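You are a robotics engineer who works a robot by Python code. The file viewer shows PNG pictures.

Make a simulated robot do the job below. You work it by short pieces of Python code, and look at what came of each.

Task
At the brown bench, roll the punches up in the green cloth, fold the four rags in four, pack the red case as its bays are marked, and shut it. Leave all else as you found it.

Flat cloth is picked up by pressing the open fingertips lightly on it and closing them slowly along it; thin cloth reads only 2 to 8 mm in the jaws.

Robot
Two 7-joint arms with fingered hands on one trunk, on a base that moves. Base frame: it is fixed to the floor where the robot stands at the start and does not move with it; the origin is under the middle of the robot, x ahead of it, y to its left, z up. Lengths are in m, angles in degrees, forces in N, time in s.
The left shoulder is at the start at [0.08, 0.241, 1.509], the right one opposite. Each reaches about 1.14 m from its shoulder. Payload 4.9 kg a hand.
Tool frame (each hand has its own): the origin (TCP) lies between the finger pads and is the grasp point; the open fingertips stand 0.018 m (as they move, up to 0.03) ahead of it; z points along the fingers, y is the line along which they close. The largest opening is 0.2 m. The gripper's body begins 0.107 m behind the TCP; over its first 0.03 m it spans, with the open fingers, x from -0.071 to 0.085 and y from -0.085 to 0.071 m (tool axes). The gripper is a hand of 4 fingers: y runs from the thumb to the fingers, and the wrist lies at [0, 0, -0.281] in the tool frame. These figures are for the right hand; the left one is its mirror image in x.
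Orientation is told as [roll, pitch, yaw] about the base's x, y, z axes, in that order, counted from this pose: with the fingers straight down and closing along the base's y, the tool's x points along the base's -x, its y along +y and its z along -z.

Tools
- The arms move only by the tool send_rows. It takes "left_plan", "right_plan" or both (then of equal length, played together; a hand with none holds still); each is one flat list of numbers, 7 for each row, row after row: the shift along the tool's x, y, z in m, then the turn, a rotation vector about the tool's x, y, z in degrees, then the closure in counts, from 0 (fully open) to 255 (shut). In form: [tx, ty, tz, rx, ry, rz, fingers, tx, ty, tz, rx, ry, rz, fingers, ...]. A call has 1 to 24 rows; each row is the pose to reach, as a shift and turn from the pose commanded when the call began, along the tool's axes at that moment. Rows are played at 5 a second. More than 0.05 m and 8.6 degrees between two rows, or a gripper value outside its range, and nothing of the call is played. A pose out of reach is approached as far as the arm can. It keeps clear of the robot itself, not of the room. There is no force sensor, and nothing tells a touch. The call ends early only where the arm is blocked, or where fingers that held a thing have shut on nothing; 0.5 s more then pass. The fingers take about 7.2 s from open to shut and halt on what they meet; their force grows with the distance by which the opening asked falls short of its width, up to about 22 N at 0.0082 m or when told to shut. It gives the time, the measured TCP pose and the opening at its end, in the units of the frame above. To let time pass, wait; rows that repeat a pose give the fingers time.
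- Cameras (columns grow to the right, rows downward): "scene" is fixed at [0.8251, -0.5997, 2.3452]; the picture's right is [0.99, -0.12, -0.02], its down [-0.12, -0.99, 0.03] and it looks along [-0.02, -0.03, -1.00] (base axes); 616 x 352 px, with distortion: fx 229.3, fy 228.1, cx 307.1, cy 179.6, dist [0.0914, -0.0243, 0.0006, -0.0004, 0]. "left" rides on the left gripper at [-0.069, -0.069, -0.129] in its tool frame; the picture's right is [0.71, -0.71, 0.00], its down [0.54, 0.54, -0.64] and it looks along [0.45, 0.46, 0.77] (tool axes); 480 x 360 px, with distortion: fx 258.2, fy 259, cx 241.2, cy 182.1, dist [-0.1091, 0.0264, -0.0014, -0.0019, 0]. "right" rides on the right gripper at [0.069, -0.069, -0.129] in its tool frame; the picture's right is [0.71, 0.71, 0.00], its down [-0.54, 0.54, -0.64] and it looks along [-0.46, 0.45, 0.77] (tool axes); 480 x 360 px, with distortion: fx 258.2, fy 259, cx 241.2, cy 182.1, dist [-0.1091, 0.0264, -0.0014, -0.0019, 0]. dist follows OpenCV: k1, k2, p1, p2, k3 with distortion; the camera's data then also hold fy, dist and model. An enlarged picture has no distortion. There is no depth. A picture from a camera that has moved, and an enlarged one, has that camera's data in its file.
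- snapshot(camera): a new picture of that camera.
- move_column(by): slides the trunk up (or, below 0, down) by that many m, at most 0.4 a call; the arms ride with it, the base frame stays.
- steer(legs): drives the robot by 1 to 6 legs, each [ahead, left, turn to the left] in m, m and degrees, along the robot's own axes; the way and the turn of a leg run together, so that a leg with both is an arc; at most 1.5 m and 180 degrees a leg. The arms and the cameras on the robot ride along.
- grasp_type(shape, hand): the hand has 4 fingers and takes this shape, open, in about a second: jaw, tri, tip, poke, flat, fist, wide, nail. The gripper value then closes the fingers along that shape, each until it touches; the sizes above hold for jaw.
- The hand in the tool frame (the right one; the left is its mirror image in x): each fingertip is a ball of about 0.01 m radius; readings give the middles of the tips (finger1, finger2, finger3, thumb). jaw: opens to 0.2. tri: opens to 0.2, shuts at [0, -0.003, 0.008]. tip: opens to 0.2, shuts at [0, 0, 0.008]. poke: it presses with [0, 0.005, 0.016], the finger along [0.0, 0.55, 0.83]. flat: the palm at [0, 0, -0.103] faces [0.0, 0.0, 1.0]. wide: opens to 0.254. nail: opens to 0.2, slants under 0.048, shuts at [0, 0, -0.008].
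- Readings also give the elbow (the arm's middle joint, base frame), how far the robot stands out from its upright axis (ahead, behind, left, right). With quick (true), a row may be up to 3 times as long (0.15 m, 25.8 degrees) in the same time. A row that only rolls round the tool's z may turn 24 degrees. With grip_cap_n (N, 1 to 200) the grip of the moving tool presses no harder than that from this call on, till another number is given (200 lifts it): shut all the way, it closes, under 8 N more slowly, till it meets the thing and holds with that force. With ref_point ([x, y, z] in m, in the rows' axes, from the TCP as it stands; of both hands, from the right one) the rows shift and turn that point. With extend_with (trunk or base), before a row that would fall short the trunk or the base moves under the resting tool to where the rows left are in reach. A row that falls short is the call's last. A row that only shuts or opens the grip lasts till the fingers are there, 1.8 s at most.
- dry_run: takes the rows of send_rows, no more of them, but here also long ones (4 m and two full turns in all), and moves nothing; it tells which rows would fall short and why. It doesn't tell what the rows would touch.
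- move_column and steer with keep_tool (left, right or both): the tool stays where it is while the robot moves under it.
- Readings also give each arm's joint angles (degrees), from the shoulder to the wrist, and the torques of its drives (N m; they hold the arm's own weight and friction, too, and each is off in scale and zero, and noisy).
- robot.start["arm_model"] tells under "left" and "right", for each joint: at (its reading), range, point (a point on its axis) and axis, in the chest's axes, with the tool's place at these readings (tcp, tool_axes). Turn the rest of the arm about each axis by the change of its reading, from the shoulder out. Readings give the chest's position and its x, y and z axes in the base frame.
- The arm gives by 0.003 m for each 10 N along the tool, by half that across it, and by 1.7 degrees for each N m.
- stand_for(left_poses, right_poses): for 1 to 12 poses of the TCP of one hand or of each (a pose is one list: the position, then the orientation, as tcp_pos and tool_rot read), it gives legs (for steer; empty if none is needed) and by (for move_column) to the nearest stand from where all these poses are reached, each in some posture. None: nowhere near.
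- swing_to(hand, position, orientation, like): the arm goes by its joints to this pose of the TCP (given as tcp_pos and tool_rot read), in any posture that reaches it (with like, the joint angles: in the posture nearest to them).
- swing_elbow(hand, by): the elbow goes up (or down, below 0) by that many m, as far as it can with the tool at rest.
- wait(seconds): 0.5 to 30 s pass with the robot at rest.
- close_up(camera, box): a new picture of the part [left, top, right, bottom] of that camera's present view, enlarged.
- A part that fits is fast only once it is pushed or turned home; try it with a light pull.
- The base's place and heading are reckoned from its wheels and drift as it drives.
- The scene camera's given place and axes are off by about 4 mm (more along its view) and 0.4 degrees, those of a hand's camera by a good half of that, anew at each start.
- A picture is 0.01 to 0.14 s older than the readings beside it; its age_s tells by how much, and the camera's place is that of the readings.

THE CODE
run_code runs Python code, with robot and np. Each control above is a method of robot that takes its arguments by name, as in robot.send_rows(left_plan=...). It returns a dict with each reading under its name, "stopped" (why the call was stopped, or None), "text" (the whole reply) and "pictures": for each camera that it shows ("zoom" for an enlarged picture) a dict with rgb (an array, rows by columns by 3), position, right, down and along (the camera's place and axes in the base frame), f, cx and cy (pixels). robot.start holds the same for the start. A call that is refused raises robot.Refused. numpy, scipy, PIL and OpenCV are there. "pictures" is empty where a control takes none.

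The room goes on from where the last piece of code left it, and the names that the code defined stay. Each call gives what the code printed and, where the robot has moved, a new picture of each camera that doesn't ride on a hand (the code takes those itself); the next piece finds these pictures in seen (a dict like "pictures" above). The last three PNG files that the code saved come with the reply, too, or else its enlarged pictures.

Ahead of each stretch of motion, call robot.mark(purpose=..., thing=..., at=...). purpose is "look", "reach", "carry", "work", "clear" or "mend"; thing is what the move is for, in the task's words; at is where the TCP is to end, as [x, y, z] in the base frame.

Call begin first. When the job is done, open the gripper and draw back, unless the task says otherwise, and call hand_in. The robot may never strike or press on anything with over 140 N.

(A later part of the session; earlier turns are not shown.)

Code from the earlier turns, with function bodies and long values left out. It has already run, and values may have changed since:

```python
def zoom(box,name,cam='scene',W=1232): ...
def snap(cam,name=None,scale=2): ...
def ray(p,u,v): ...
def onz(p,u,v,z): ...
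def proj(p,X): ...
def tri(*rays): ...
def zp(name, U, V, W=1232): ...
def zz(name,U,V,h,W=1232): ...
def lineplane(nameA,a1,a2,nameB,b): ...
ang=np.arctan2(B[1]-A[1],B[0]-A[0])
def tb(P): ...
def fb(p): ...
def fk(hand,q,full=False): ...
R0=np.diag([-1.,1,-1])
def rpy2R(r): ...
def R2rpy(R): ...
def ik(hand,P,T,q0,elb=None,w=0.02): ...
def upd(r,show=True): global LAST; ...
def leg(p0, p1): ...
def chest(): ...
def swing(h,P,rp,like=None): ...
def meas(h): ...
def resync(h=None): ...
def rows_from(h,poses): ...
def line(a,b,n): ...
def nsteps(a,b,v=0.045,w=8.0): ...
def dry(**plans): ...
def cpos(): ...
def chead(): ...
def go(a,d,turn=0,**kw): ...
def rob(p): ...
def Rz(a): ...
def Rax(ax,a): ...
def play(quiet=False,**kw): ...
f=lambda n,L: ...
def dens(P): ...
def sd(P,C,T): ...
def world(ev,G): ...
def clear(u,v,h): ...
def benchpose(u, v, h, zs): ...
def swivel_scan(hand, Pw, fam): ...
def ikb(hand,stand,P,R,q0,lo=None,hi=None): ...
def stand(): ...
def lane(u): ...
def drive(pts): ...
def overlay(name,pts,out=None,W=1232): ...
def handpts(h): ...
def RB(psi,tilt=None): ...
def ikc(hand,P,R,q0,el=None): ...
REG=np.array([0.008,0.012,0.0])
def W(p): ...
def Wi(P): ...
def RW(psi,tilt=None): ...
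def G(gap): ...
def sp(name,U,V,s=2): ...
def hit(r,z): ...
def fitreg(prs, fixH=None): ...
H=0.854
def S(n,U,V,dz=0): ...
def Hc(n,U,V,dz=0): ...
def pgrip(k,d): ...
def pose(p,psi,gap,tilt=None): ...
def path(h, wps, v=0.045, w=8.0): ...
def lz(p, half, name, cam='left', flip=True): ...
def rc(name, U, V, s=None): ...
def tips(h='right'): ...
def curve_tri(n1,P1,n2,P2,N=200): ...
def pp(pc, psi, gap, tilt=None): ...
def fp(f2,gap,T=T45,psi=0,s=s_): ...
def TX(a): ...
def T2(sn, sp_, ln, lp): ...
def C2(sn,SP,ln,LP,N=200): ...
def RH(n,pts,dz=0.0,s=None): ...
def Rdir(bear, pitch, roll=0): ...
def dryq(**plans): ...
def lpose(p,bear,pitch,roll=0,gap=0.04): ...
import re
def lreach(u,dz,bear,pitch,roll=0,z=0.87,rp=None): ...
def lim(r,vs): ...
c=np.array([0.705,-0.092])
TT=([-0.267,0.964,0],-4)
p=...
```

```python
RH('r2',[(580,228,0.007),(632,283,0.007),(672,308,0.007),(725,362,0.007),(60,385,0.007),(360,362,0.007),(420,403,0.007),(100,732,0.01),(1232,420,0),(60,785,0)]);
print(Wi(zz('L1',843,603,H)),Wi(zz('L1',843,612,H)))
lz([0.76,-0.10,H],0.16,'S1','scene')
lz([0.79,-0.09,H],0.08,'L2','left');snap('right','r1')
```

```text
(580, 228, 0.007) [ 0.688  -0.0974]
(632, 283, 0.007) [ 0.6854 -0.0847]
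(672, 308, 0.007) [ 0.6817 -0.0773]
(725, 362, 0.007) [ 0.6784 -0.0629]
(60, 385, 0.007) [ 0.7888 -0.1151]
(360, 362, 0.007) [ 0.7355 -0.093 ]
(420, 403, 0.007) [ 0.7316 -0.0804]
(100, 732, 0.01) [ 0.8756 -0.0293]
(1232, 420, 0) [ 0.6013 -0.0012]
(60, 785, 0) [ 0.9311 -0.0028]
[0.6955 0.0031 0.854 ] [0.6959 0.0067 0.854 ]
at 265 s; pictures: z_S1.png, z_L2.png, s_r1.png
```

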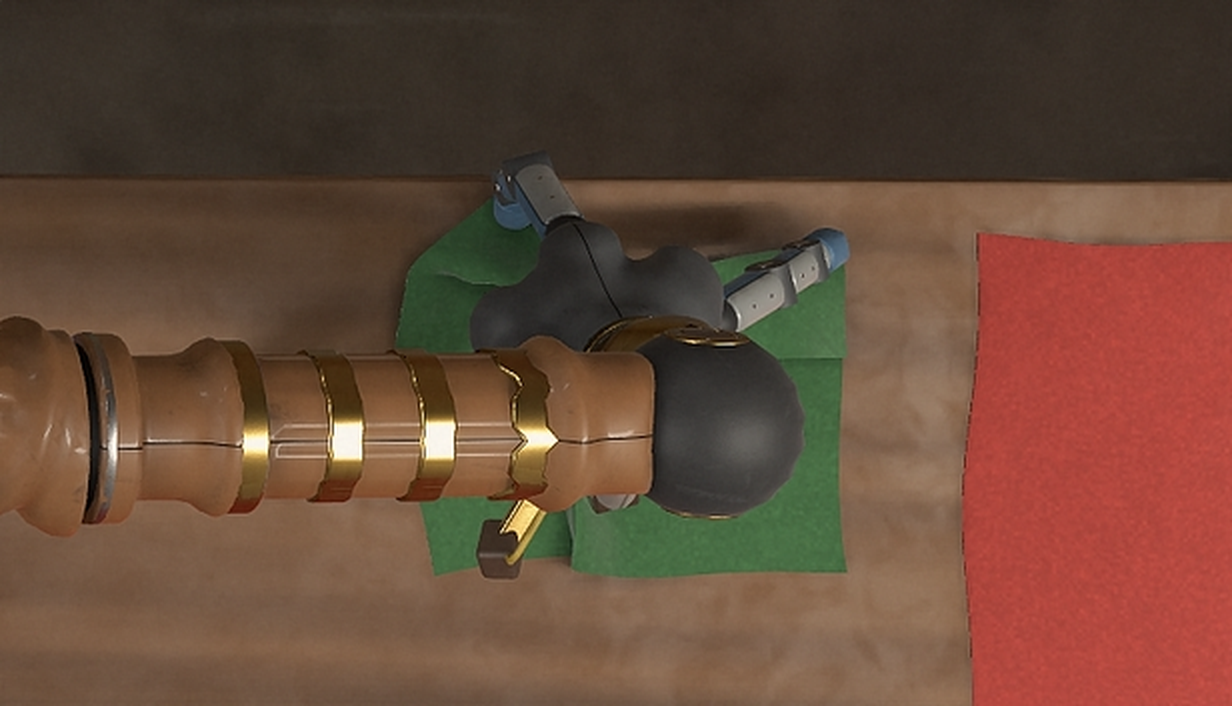

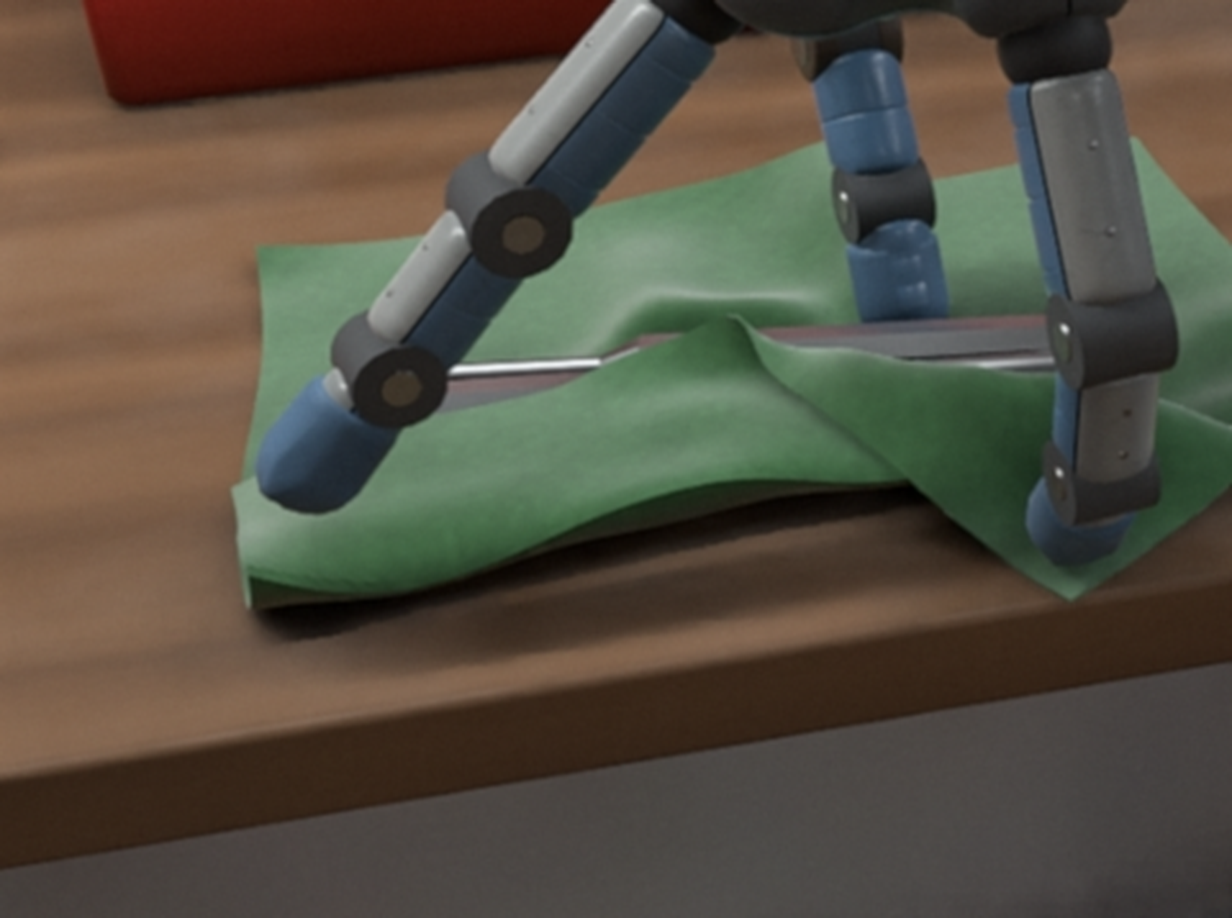

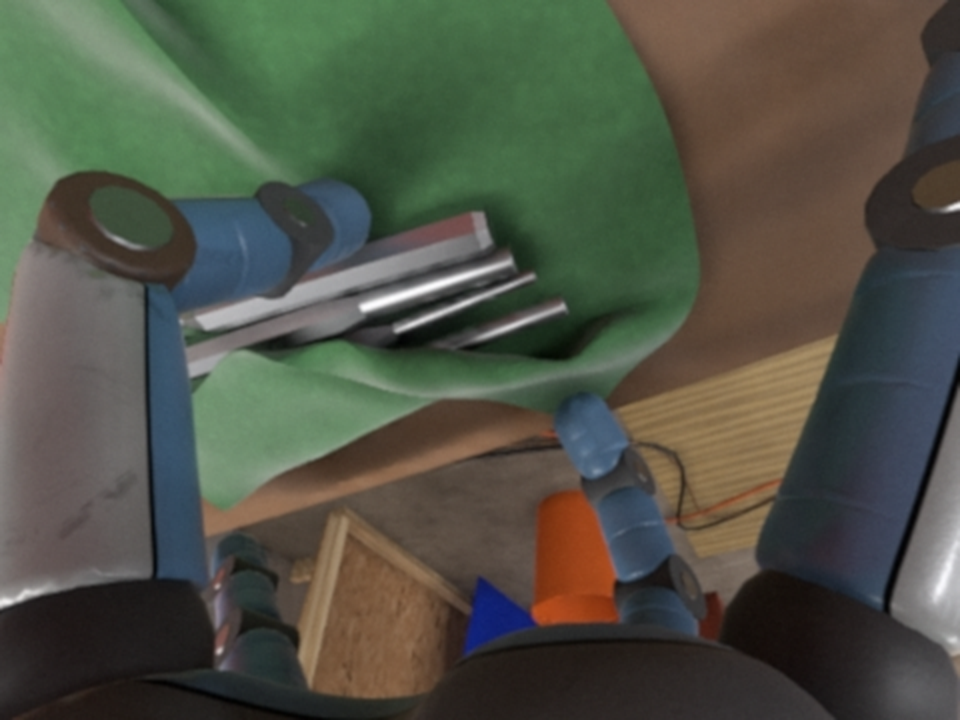

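```python
def Rb(psi,tx=0,ty=0):
    # bench-frame orientation: yaw, then tilt about v (ty), then about u (tx)
    return Rz(REG[2])@Rz(np.degrees(ang))@Rax([1,0,0],tx)@Rax([0,1,0],ty)@Rz(psi)@R0
def f2p(f2,R,gap,sg=1):return [W(f2)-R@np.array([0,sg*(gap/2+0.0095),0.008]),R,G(gap)]
def pc(p,R,gap):return [W(p)-0.008*R[:,2],R,G(gap)]
p=path('right',[(f2p([0.692,-0.012,0.8605],Rb(15,-11,-4),0.092),2),(f2p([0.692,0.002,0.8605],Rb(14,-14,-4),0.092),4),
  (f2p([0.693,0.010,0.878],Rb(10,-22,-2),0.08),2),(f2p([0.695,0.048,0.872],Rb(4,-36),0.058),4),(f2p([0.695,0.045,0.838],Rb(0,-45),0.042),3)])
print(dryq(right=p))
play(right=p)
zoom([90,60,410,300],'r2','right')
lz([0.74,-0.06,H],0.14,'L1','left')
```

```text
['every row is in reach', 'right fingertips at the last pose, as now bent (base frame): [[1.129, -0.742, 0.874], [1.276, -0.735, 0.821], [1.418, -0.776, 0.874], [1.267, -0.813, 0.898]]']
right t 268.9 tcp [0.7119 0.0321 0.8649] err [ 0.  -0.2 -0.3] gap 0.0471 q [-54.0, -42.4, 59.6, 103.4, -1.3, -106.4, -57.8]
r2 {'f': 360.1, 'cx': 224.5, 'cy': 181.7} (358, 480, 3)
at 269 s; pictures: scene, z_r2.png, z_L1.png
```

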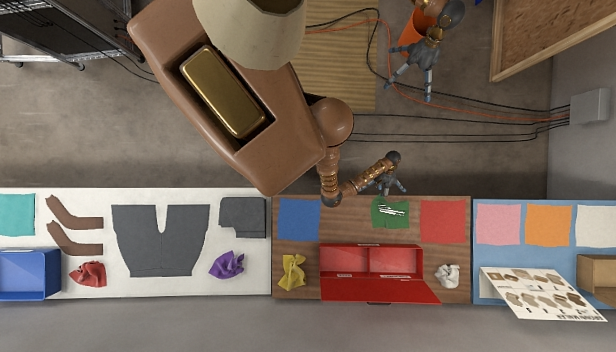

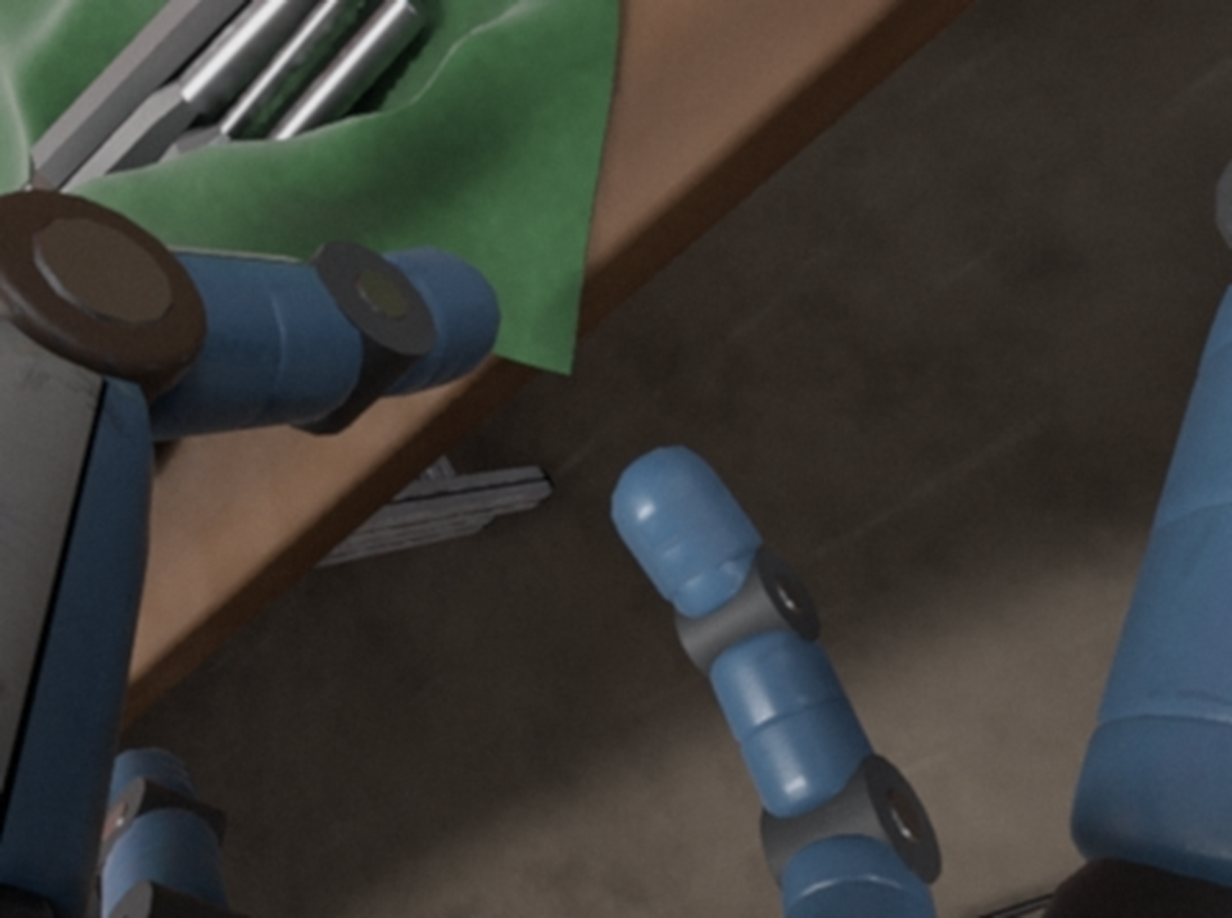

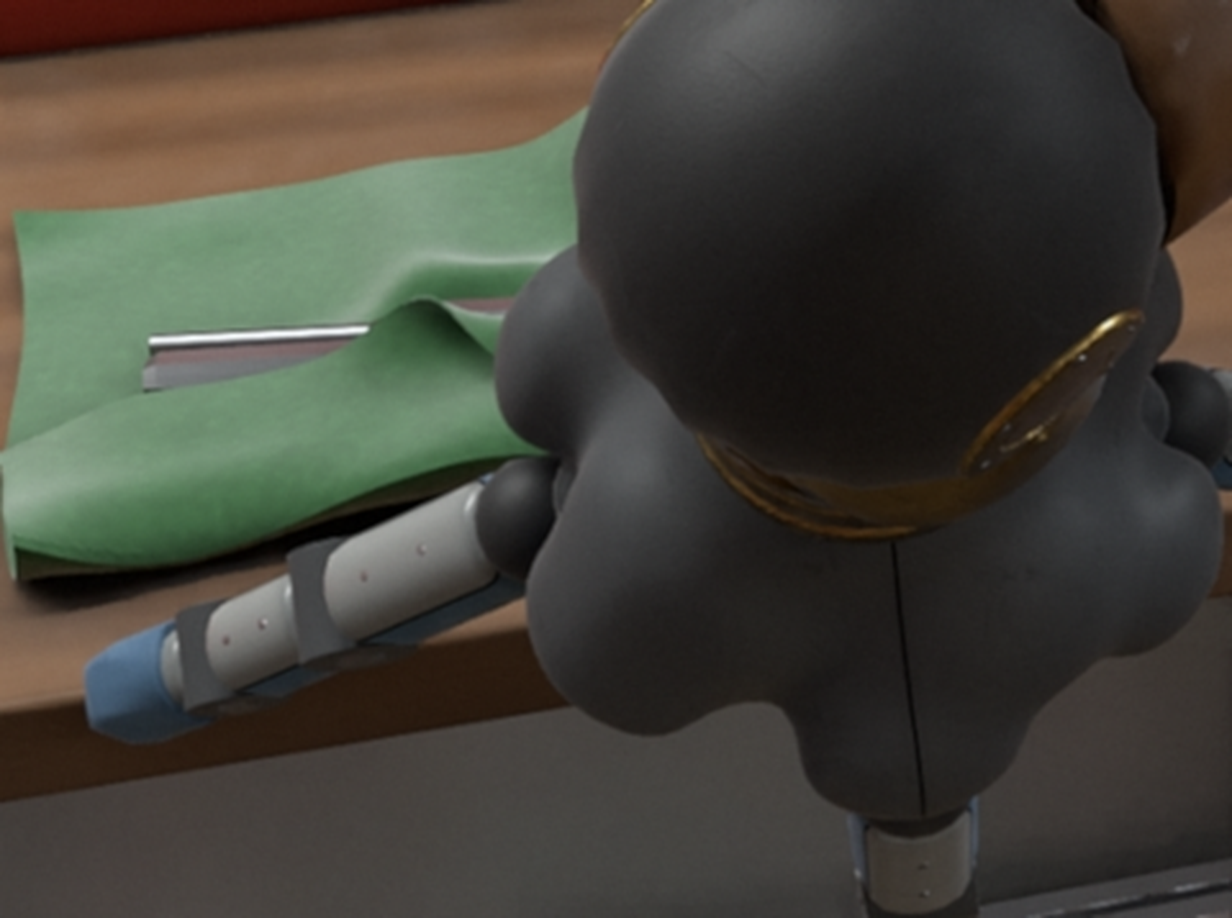

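```python
RH('r2',[(571,375,-0.002),(571,375,-0.005),(584,280,0.001),(590,275,0),(900,5,0),(135,685,0)]);
lz([0.76,-0.10,H],0.16,'S1','scene')
```

```text
(571, 375, -0.002) [0.6945 0.016 ]
(571, 375, -0.005) [0.6958 0.0149]
(584, 280, 0.001) [0.6808 0.0044]
(590, 275, 0) [0.6797 0.004 ]
(900, 5, 0) [0.6143 0.0046]
(135, 685, 0) [0.8506 0.0056]
at 269 s; pictures: z_S1.png
```

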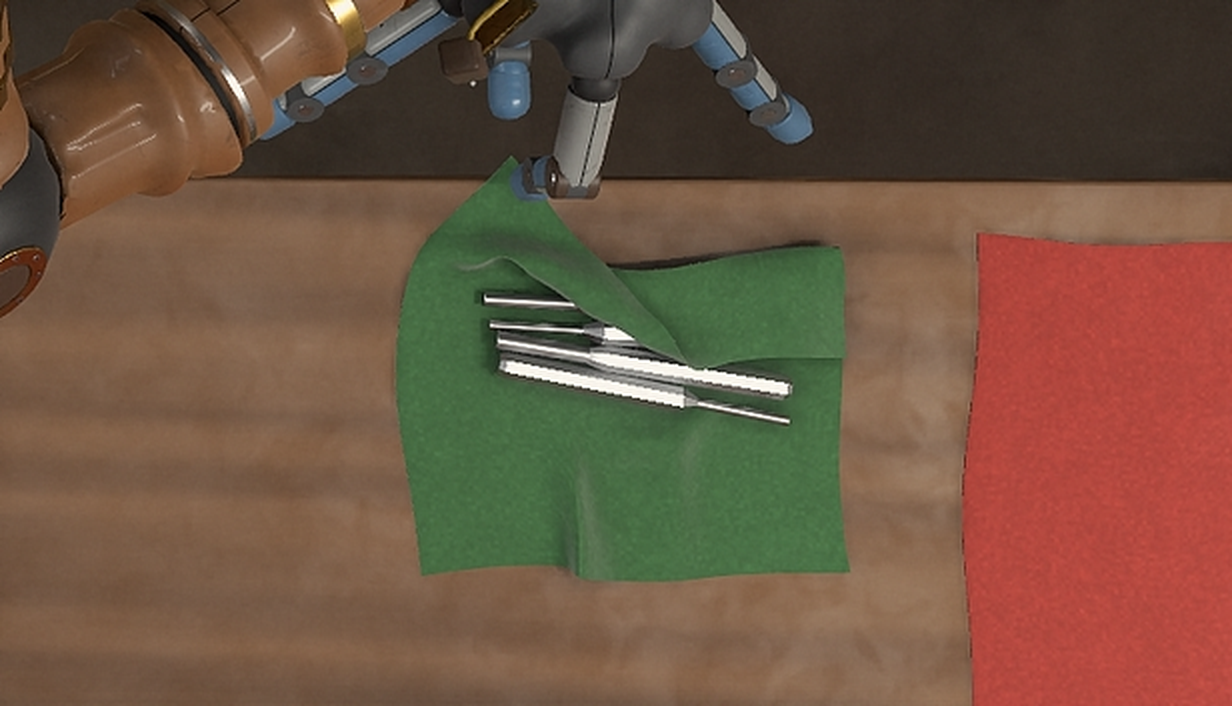

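```python
R45=Rb(0,-45);u=0.6945
robot.mark(purpose='reach',thing='corner of the green cloth',at=W([u,0.0,H+0.02]).tolist())
p=path('right',[(f2p([u,0.018,H-0.020],R45,0.040),3),(f2p([u,0.0145,H-0.012],R45,0.034),2),(f2p([u,0.013,H+0.001],R45,0.024),3),(f2p([u,0.008,H+0.008],R45,0.018),2)])
play(right=p);tips()
zoom([160,110,340,245],'r2','right')
lz([0.70,-0.02,H],0.10,'S1','scene')
```

```text
right t 271.4 tcp [0.7121 0.0035 0.8807] err [ 0.7 -0.3 -0. ] gap 0.0225 q [-52.2, -44.8, 60.5, 104.8, 0.2, -105.4, -59.7]
  t 271.4 gap 0.0225 z 0.8807 err -0.0 f2 [ 0.7 15.5  5.5] th [ -0.4 -18.    5.8] bottoms [13.2 12.9] spare [142.  -0. -11.]
r2 {'f': 670.6, 'cx': 215.4, 'cy': 191.1} (358, 480, 3)
at 272 s; pictures: scene, z_r2.png, z_S1.png
```

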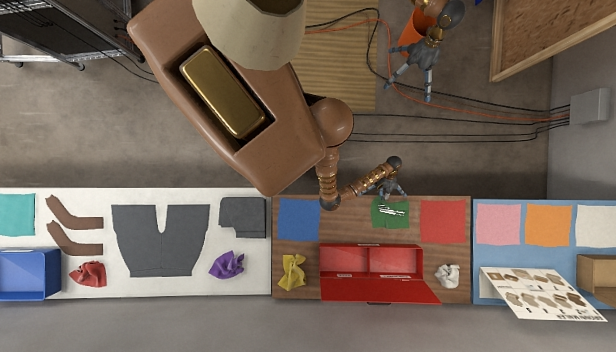

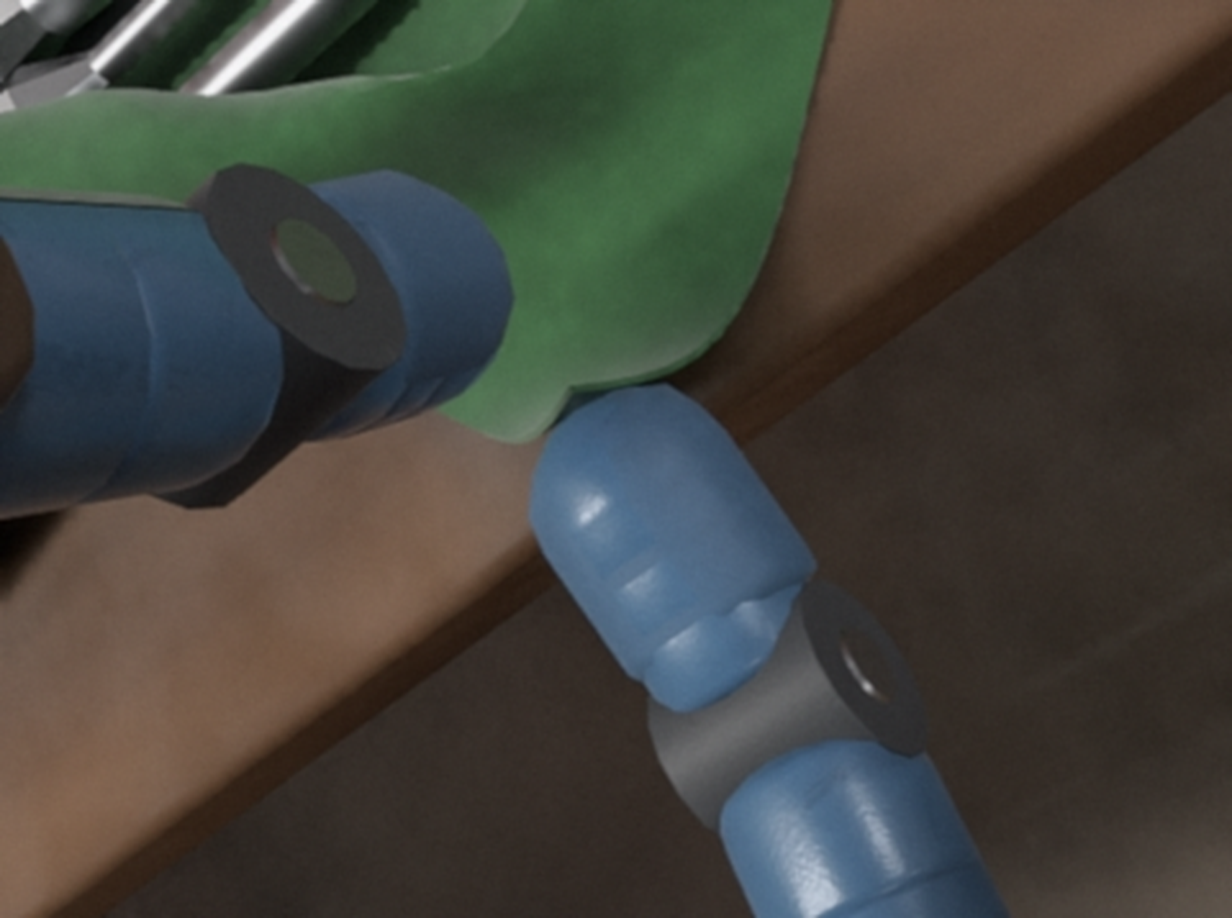

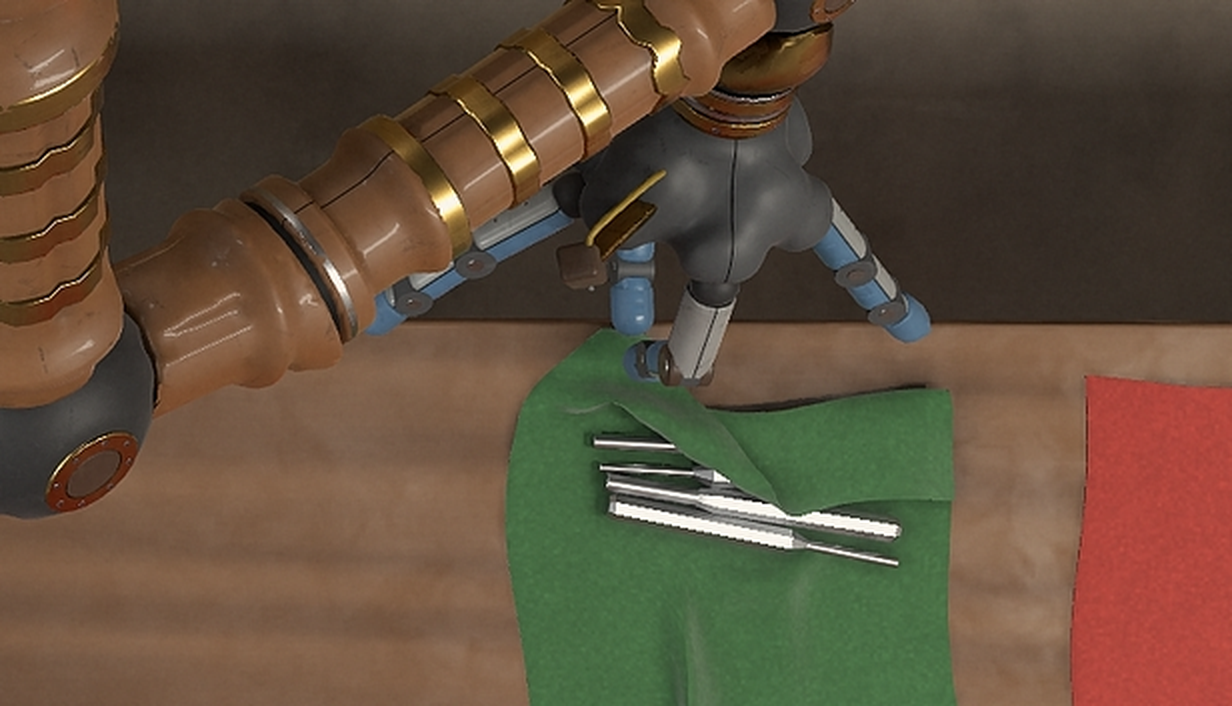

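```python
robot.mark(purpose='mend',thing='corner of the green cloth',at=W([u,0.03,H]).tolist())
p=path('right',[(f2p([u,0.036,H+0.004],R45,0.034),3),(f2p([0.691,-0.015,0.880],R45,0.05,-1),3),(f2p([0.691,-0.016,0.8605],R45,0.05,-1),3),(f2p([0.693,0.003,0.8605],R45,0.05,-1),4),(f2p([0.694,0.006,0.874],R45,0.046,-1),2)])
play(right=p);tips()
zoom([130,80,370,260],'r2','right')
lz([0.70,-0.02,H],0.10,'S1','scene')
```

```text
right t 275.2 tcp [0.7111 0.0382 0.8562] err [ 0.3  0.4 -0.5] gap 0.0462 q [-54.2, -41.6, 59.2, 102.5, -1.8, -105.9, -57.3]
  t 275.2 gap 0.0462 z 0.8562 err -0.5 f2 [-0.3 28.3  6.1] th [  0.2 -29.7   7.1] bottoms [-11.9 -12.9] spare [140.  -1.  -8.]
r2 {'f': 494.2, 'cx': 220.6, 'cy': 203.3} (358, 480, 3)
at 275 s; pictures: scene, z_r2.png, z_S1.png
```

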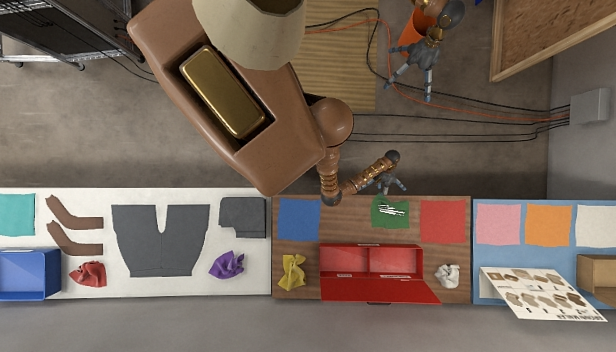

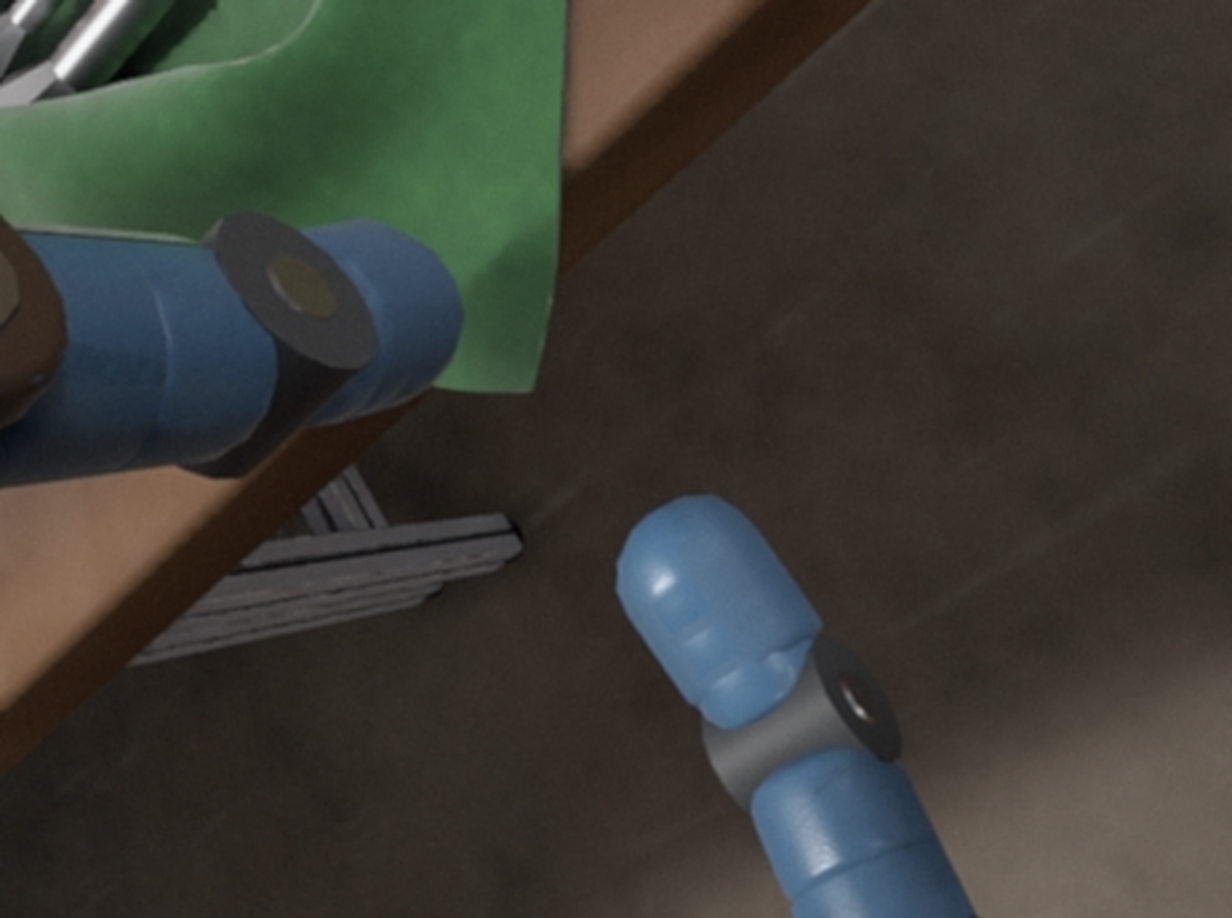

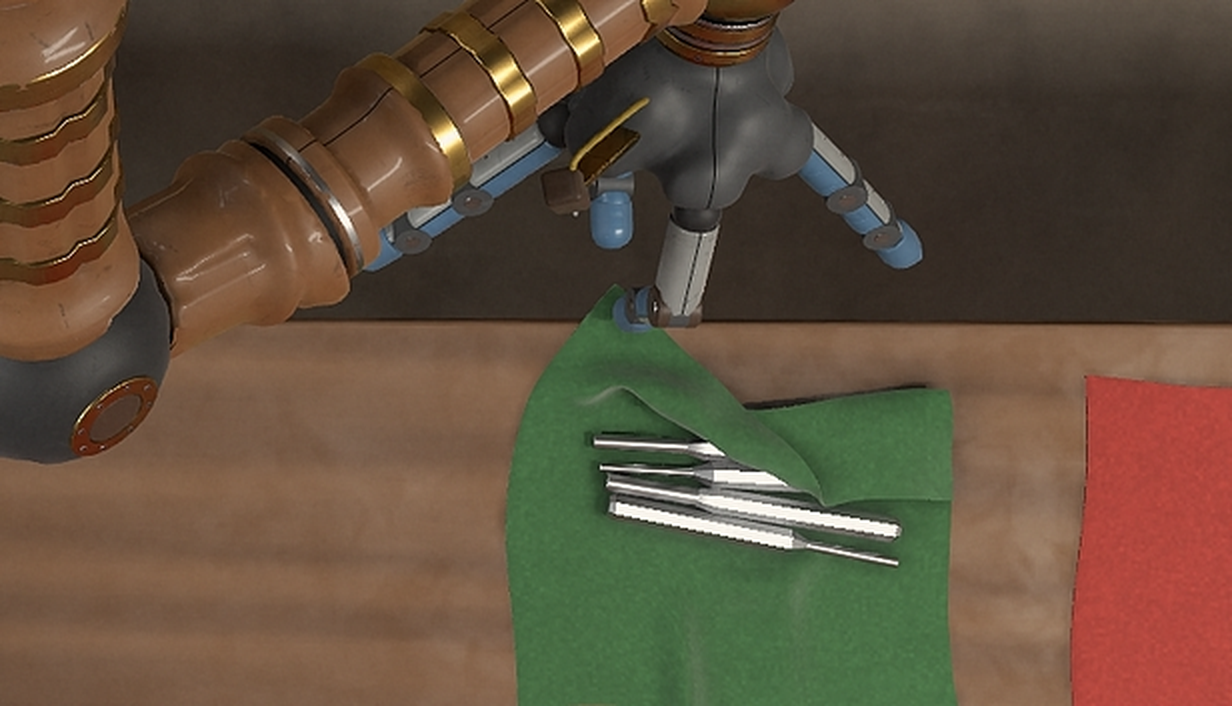

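```python
o,d=zp('S1',614,285);a=W(tb(o));b=W(tb(o+d));X,e=tri((a,b-a),rc('r2',533,392));print(Wi(X)-[0,0,H],e)
RH('r2',[(533,392,-0.005),(565,178,0),(790,5,0),(5,705,0)]);
u=0.692
p=path('right',[(f2p([u,0.040,H-0.030],R45,0.054),2),(f2p([u,0.019,H-0.026],R45,0.044),3),(f2p([u,0.018,H-0.014],R45,0.026),4),(f2p([u,0.017,H-0.006],R45,0.010),3),(f2p([u,0.0165,H-0.002],R45,0.0),3)])
robot.mark(purpose='reach',thing='corner of the green cloth',at=W([u,0.015,H+0.01]).tolist())
play(right=p);tips()
zoom([160,110,340,245],'r2','right')
lz([0.70,-0.02,H],0.10,'S1','scene')
```

```text
[ 0.694   0.0193 -0.0084] [0.0020570758938235185, 0.0020570758938233923]
(533, 392, -0.005) [0.6942 0.0215]
(565, 178, 0) [0.6724 0.0041]
(790, 5, 0) [0.6385 0.0075]
(5, 705, 0) [0.8122 0.0048]
right t 279.8 tcp [0.7096 0.0189 0.8646] err [0.7 0.2 0.2] gap 0.009 q [-52.8, -43.2, 59.4, 103.4, -1.0, -105.1, -58.4]
  t 279.8 gap 0.009 z 0.8646 err 0.2 f2 [-0.2  7.5  4.6] th [ 0.7 -9.6  5.6] bottoms [-2. -3.] spare [125.  -0.   2.]
r2 {'f': 670.6, 'cx': 215.4, 'cy': 191.1} (358, 480, 3)
at 280 s; pictures: scene, z_r2.png, z_S1.png
```

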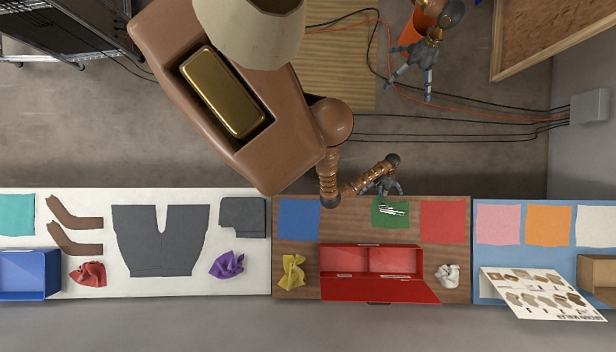

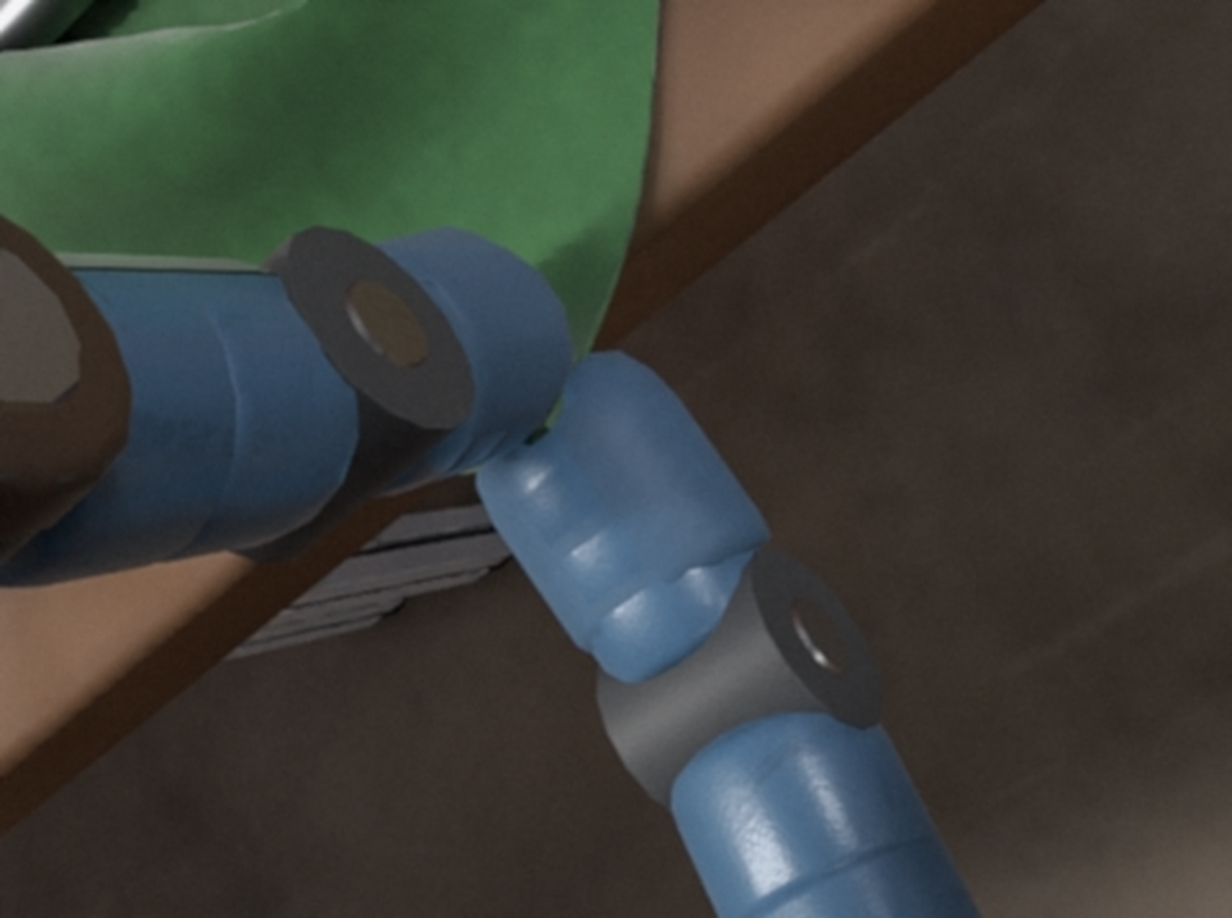

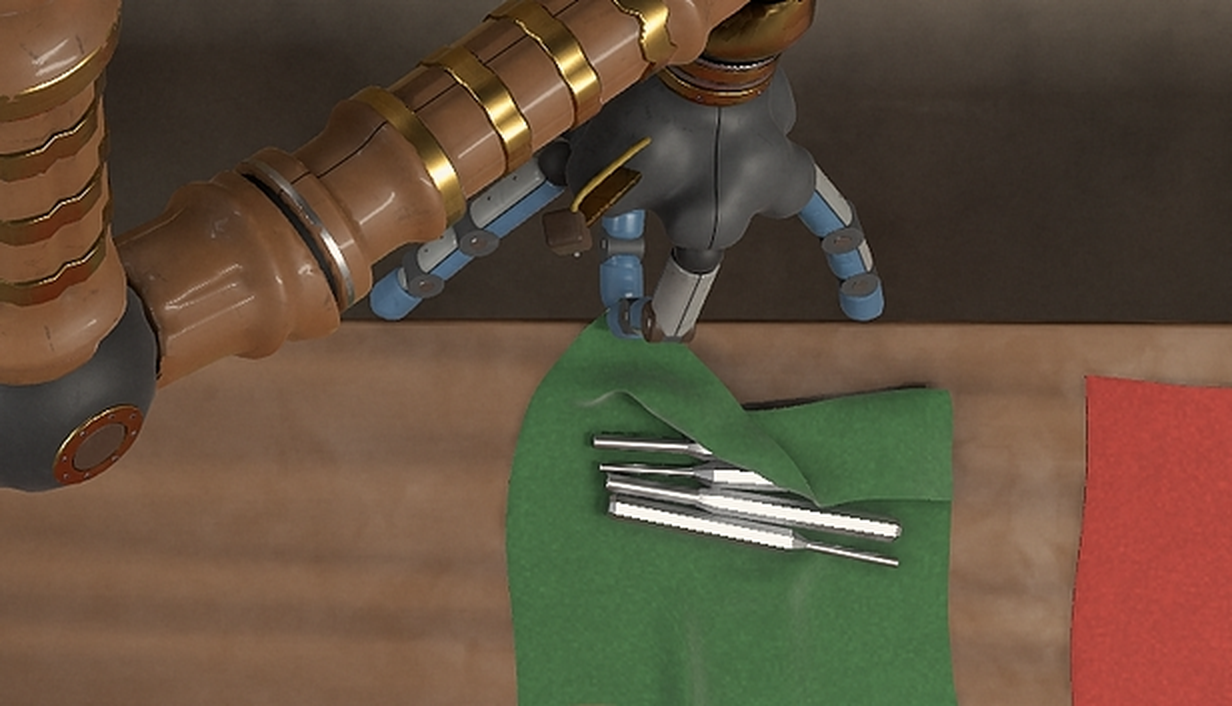

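```python
robot.mark(purpose='work',thing='green cloth over the punches',at=W([0.637,-0.12,H+0.035]).tolist())
p=path('right',[(pc([0.690,0.004,H+0.025],Rb(0,-40),0),2),pc([0.675,-0.02,H+0.058],Rb(0,-22),0),pc([0.655,-0.06,H+0.068],Rb(0,0),0)])
play(right=p);tips()
lz([0.72,-0.08,H],0.15,'L1','left');snap('right','r1')
```

```text
right t 281.9 tcp [ 0.6727 -0.0562  0.9299] err [ 0.9  0.6 -0.1] gap 0.0087 q [-34.1, -48.9, 82.0, 105.3, 48.7, -94.1, -90.3]
  t 281.9 gap 0.0087 z 0.9299 err -0.1 f2 [-0.4  5.2  3. ] th [ 0.7 -9.6  5.6] bottoms [64.9 62.3] spare [115.  -1.   6.]
at 282 s; pictures: scene, z_L1.png, s_r1.png
```

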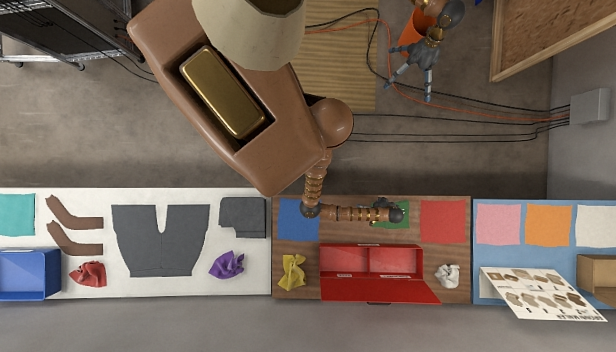

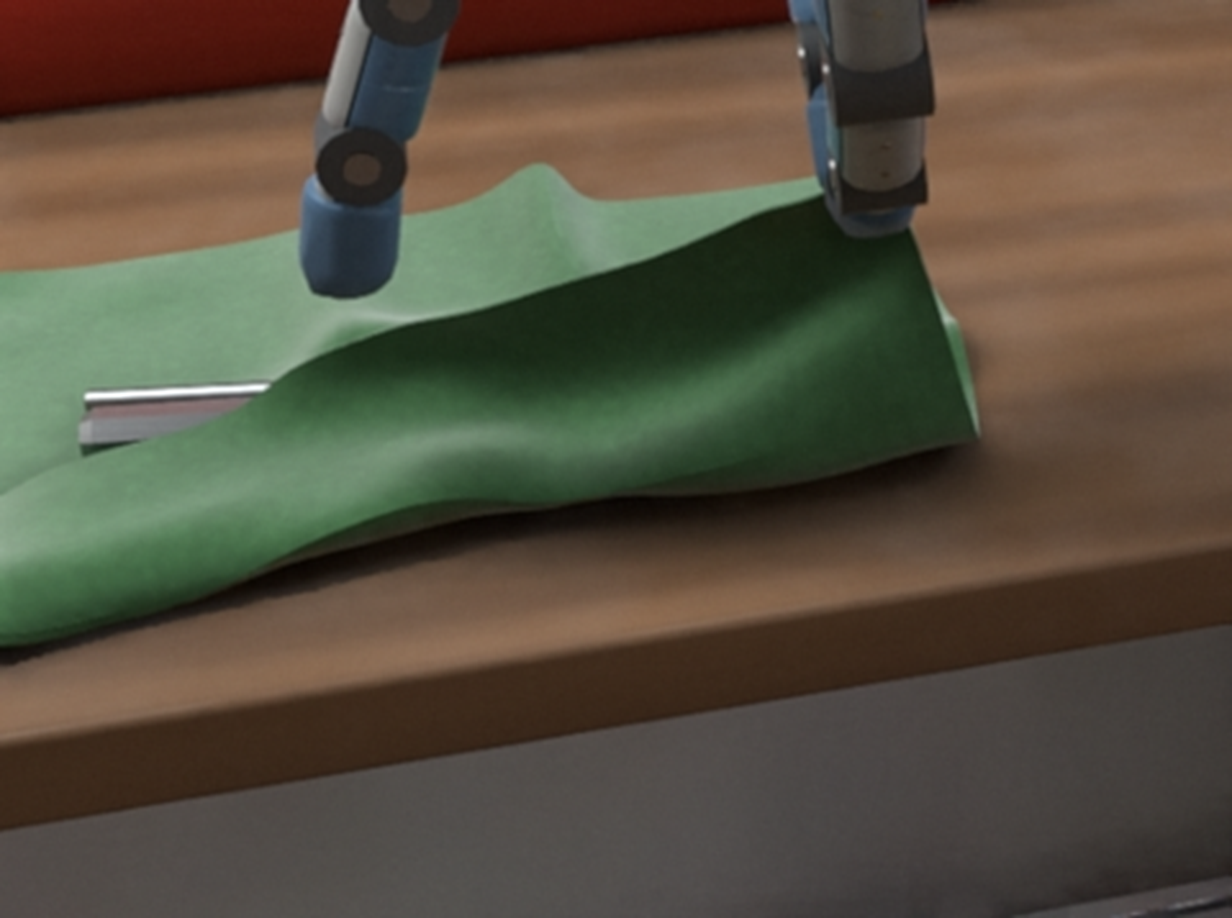

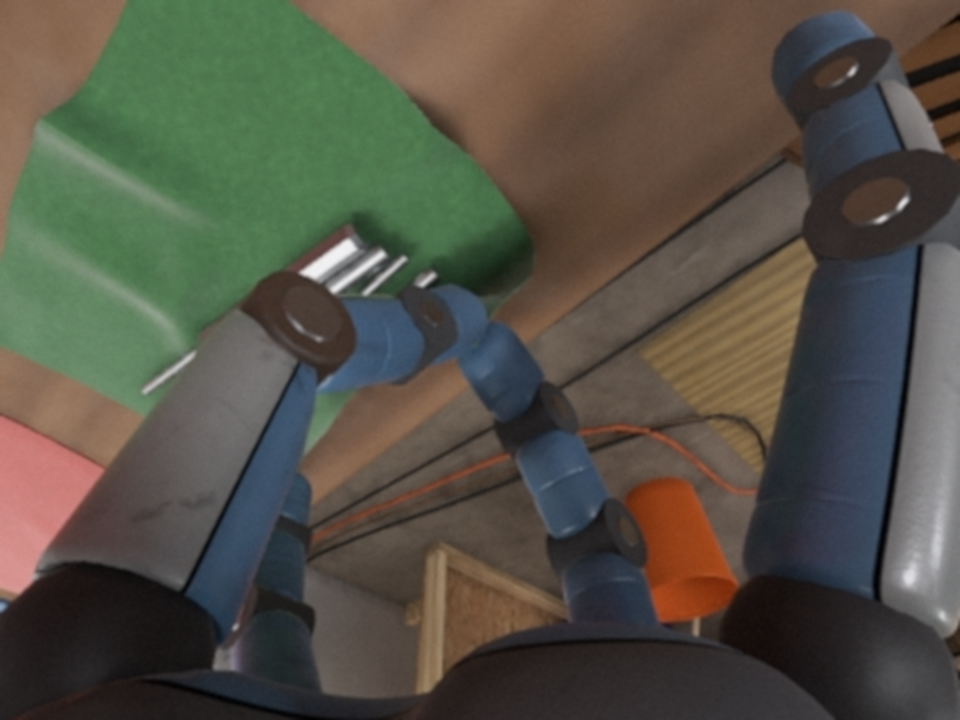

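```python
p=path('right',[(pc([0.646,-0.10,H+0.055],Rb(0,15),0),3),(pc([0.640,-0.132,H+0.030],Rb(0,28,-3),0),3)])
play(right=p);tips()
lz([0.74,-0.09,H],0.16,'L1','left');lz([0.76,-0.10,H],0.16,'S1','scene');snap('right','r1')
```

```text
right t 284.0 tcp [ 0.6569 -0.1323  0.8914] err [0.4 0.3 0.3] gap 0.0087 q [-41.6, -50.0, 96.1, 70.2, 76.5, -92.8, -119.0]
  t 284.0 gap 0.0087 z 0.8914 err 0.3 f2 [0.7 5.5 2.6] th [ 0.7 -9.6  5.6] bottoms [26.8 23.8] spare [115.  -1.   6.]
at 284 s; pictures: scene, z_L1.png, z_S1.png, s_r1.png
```

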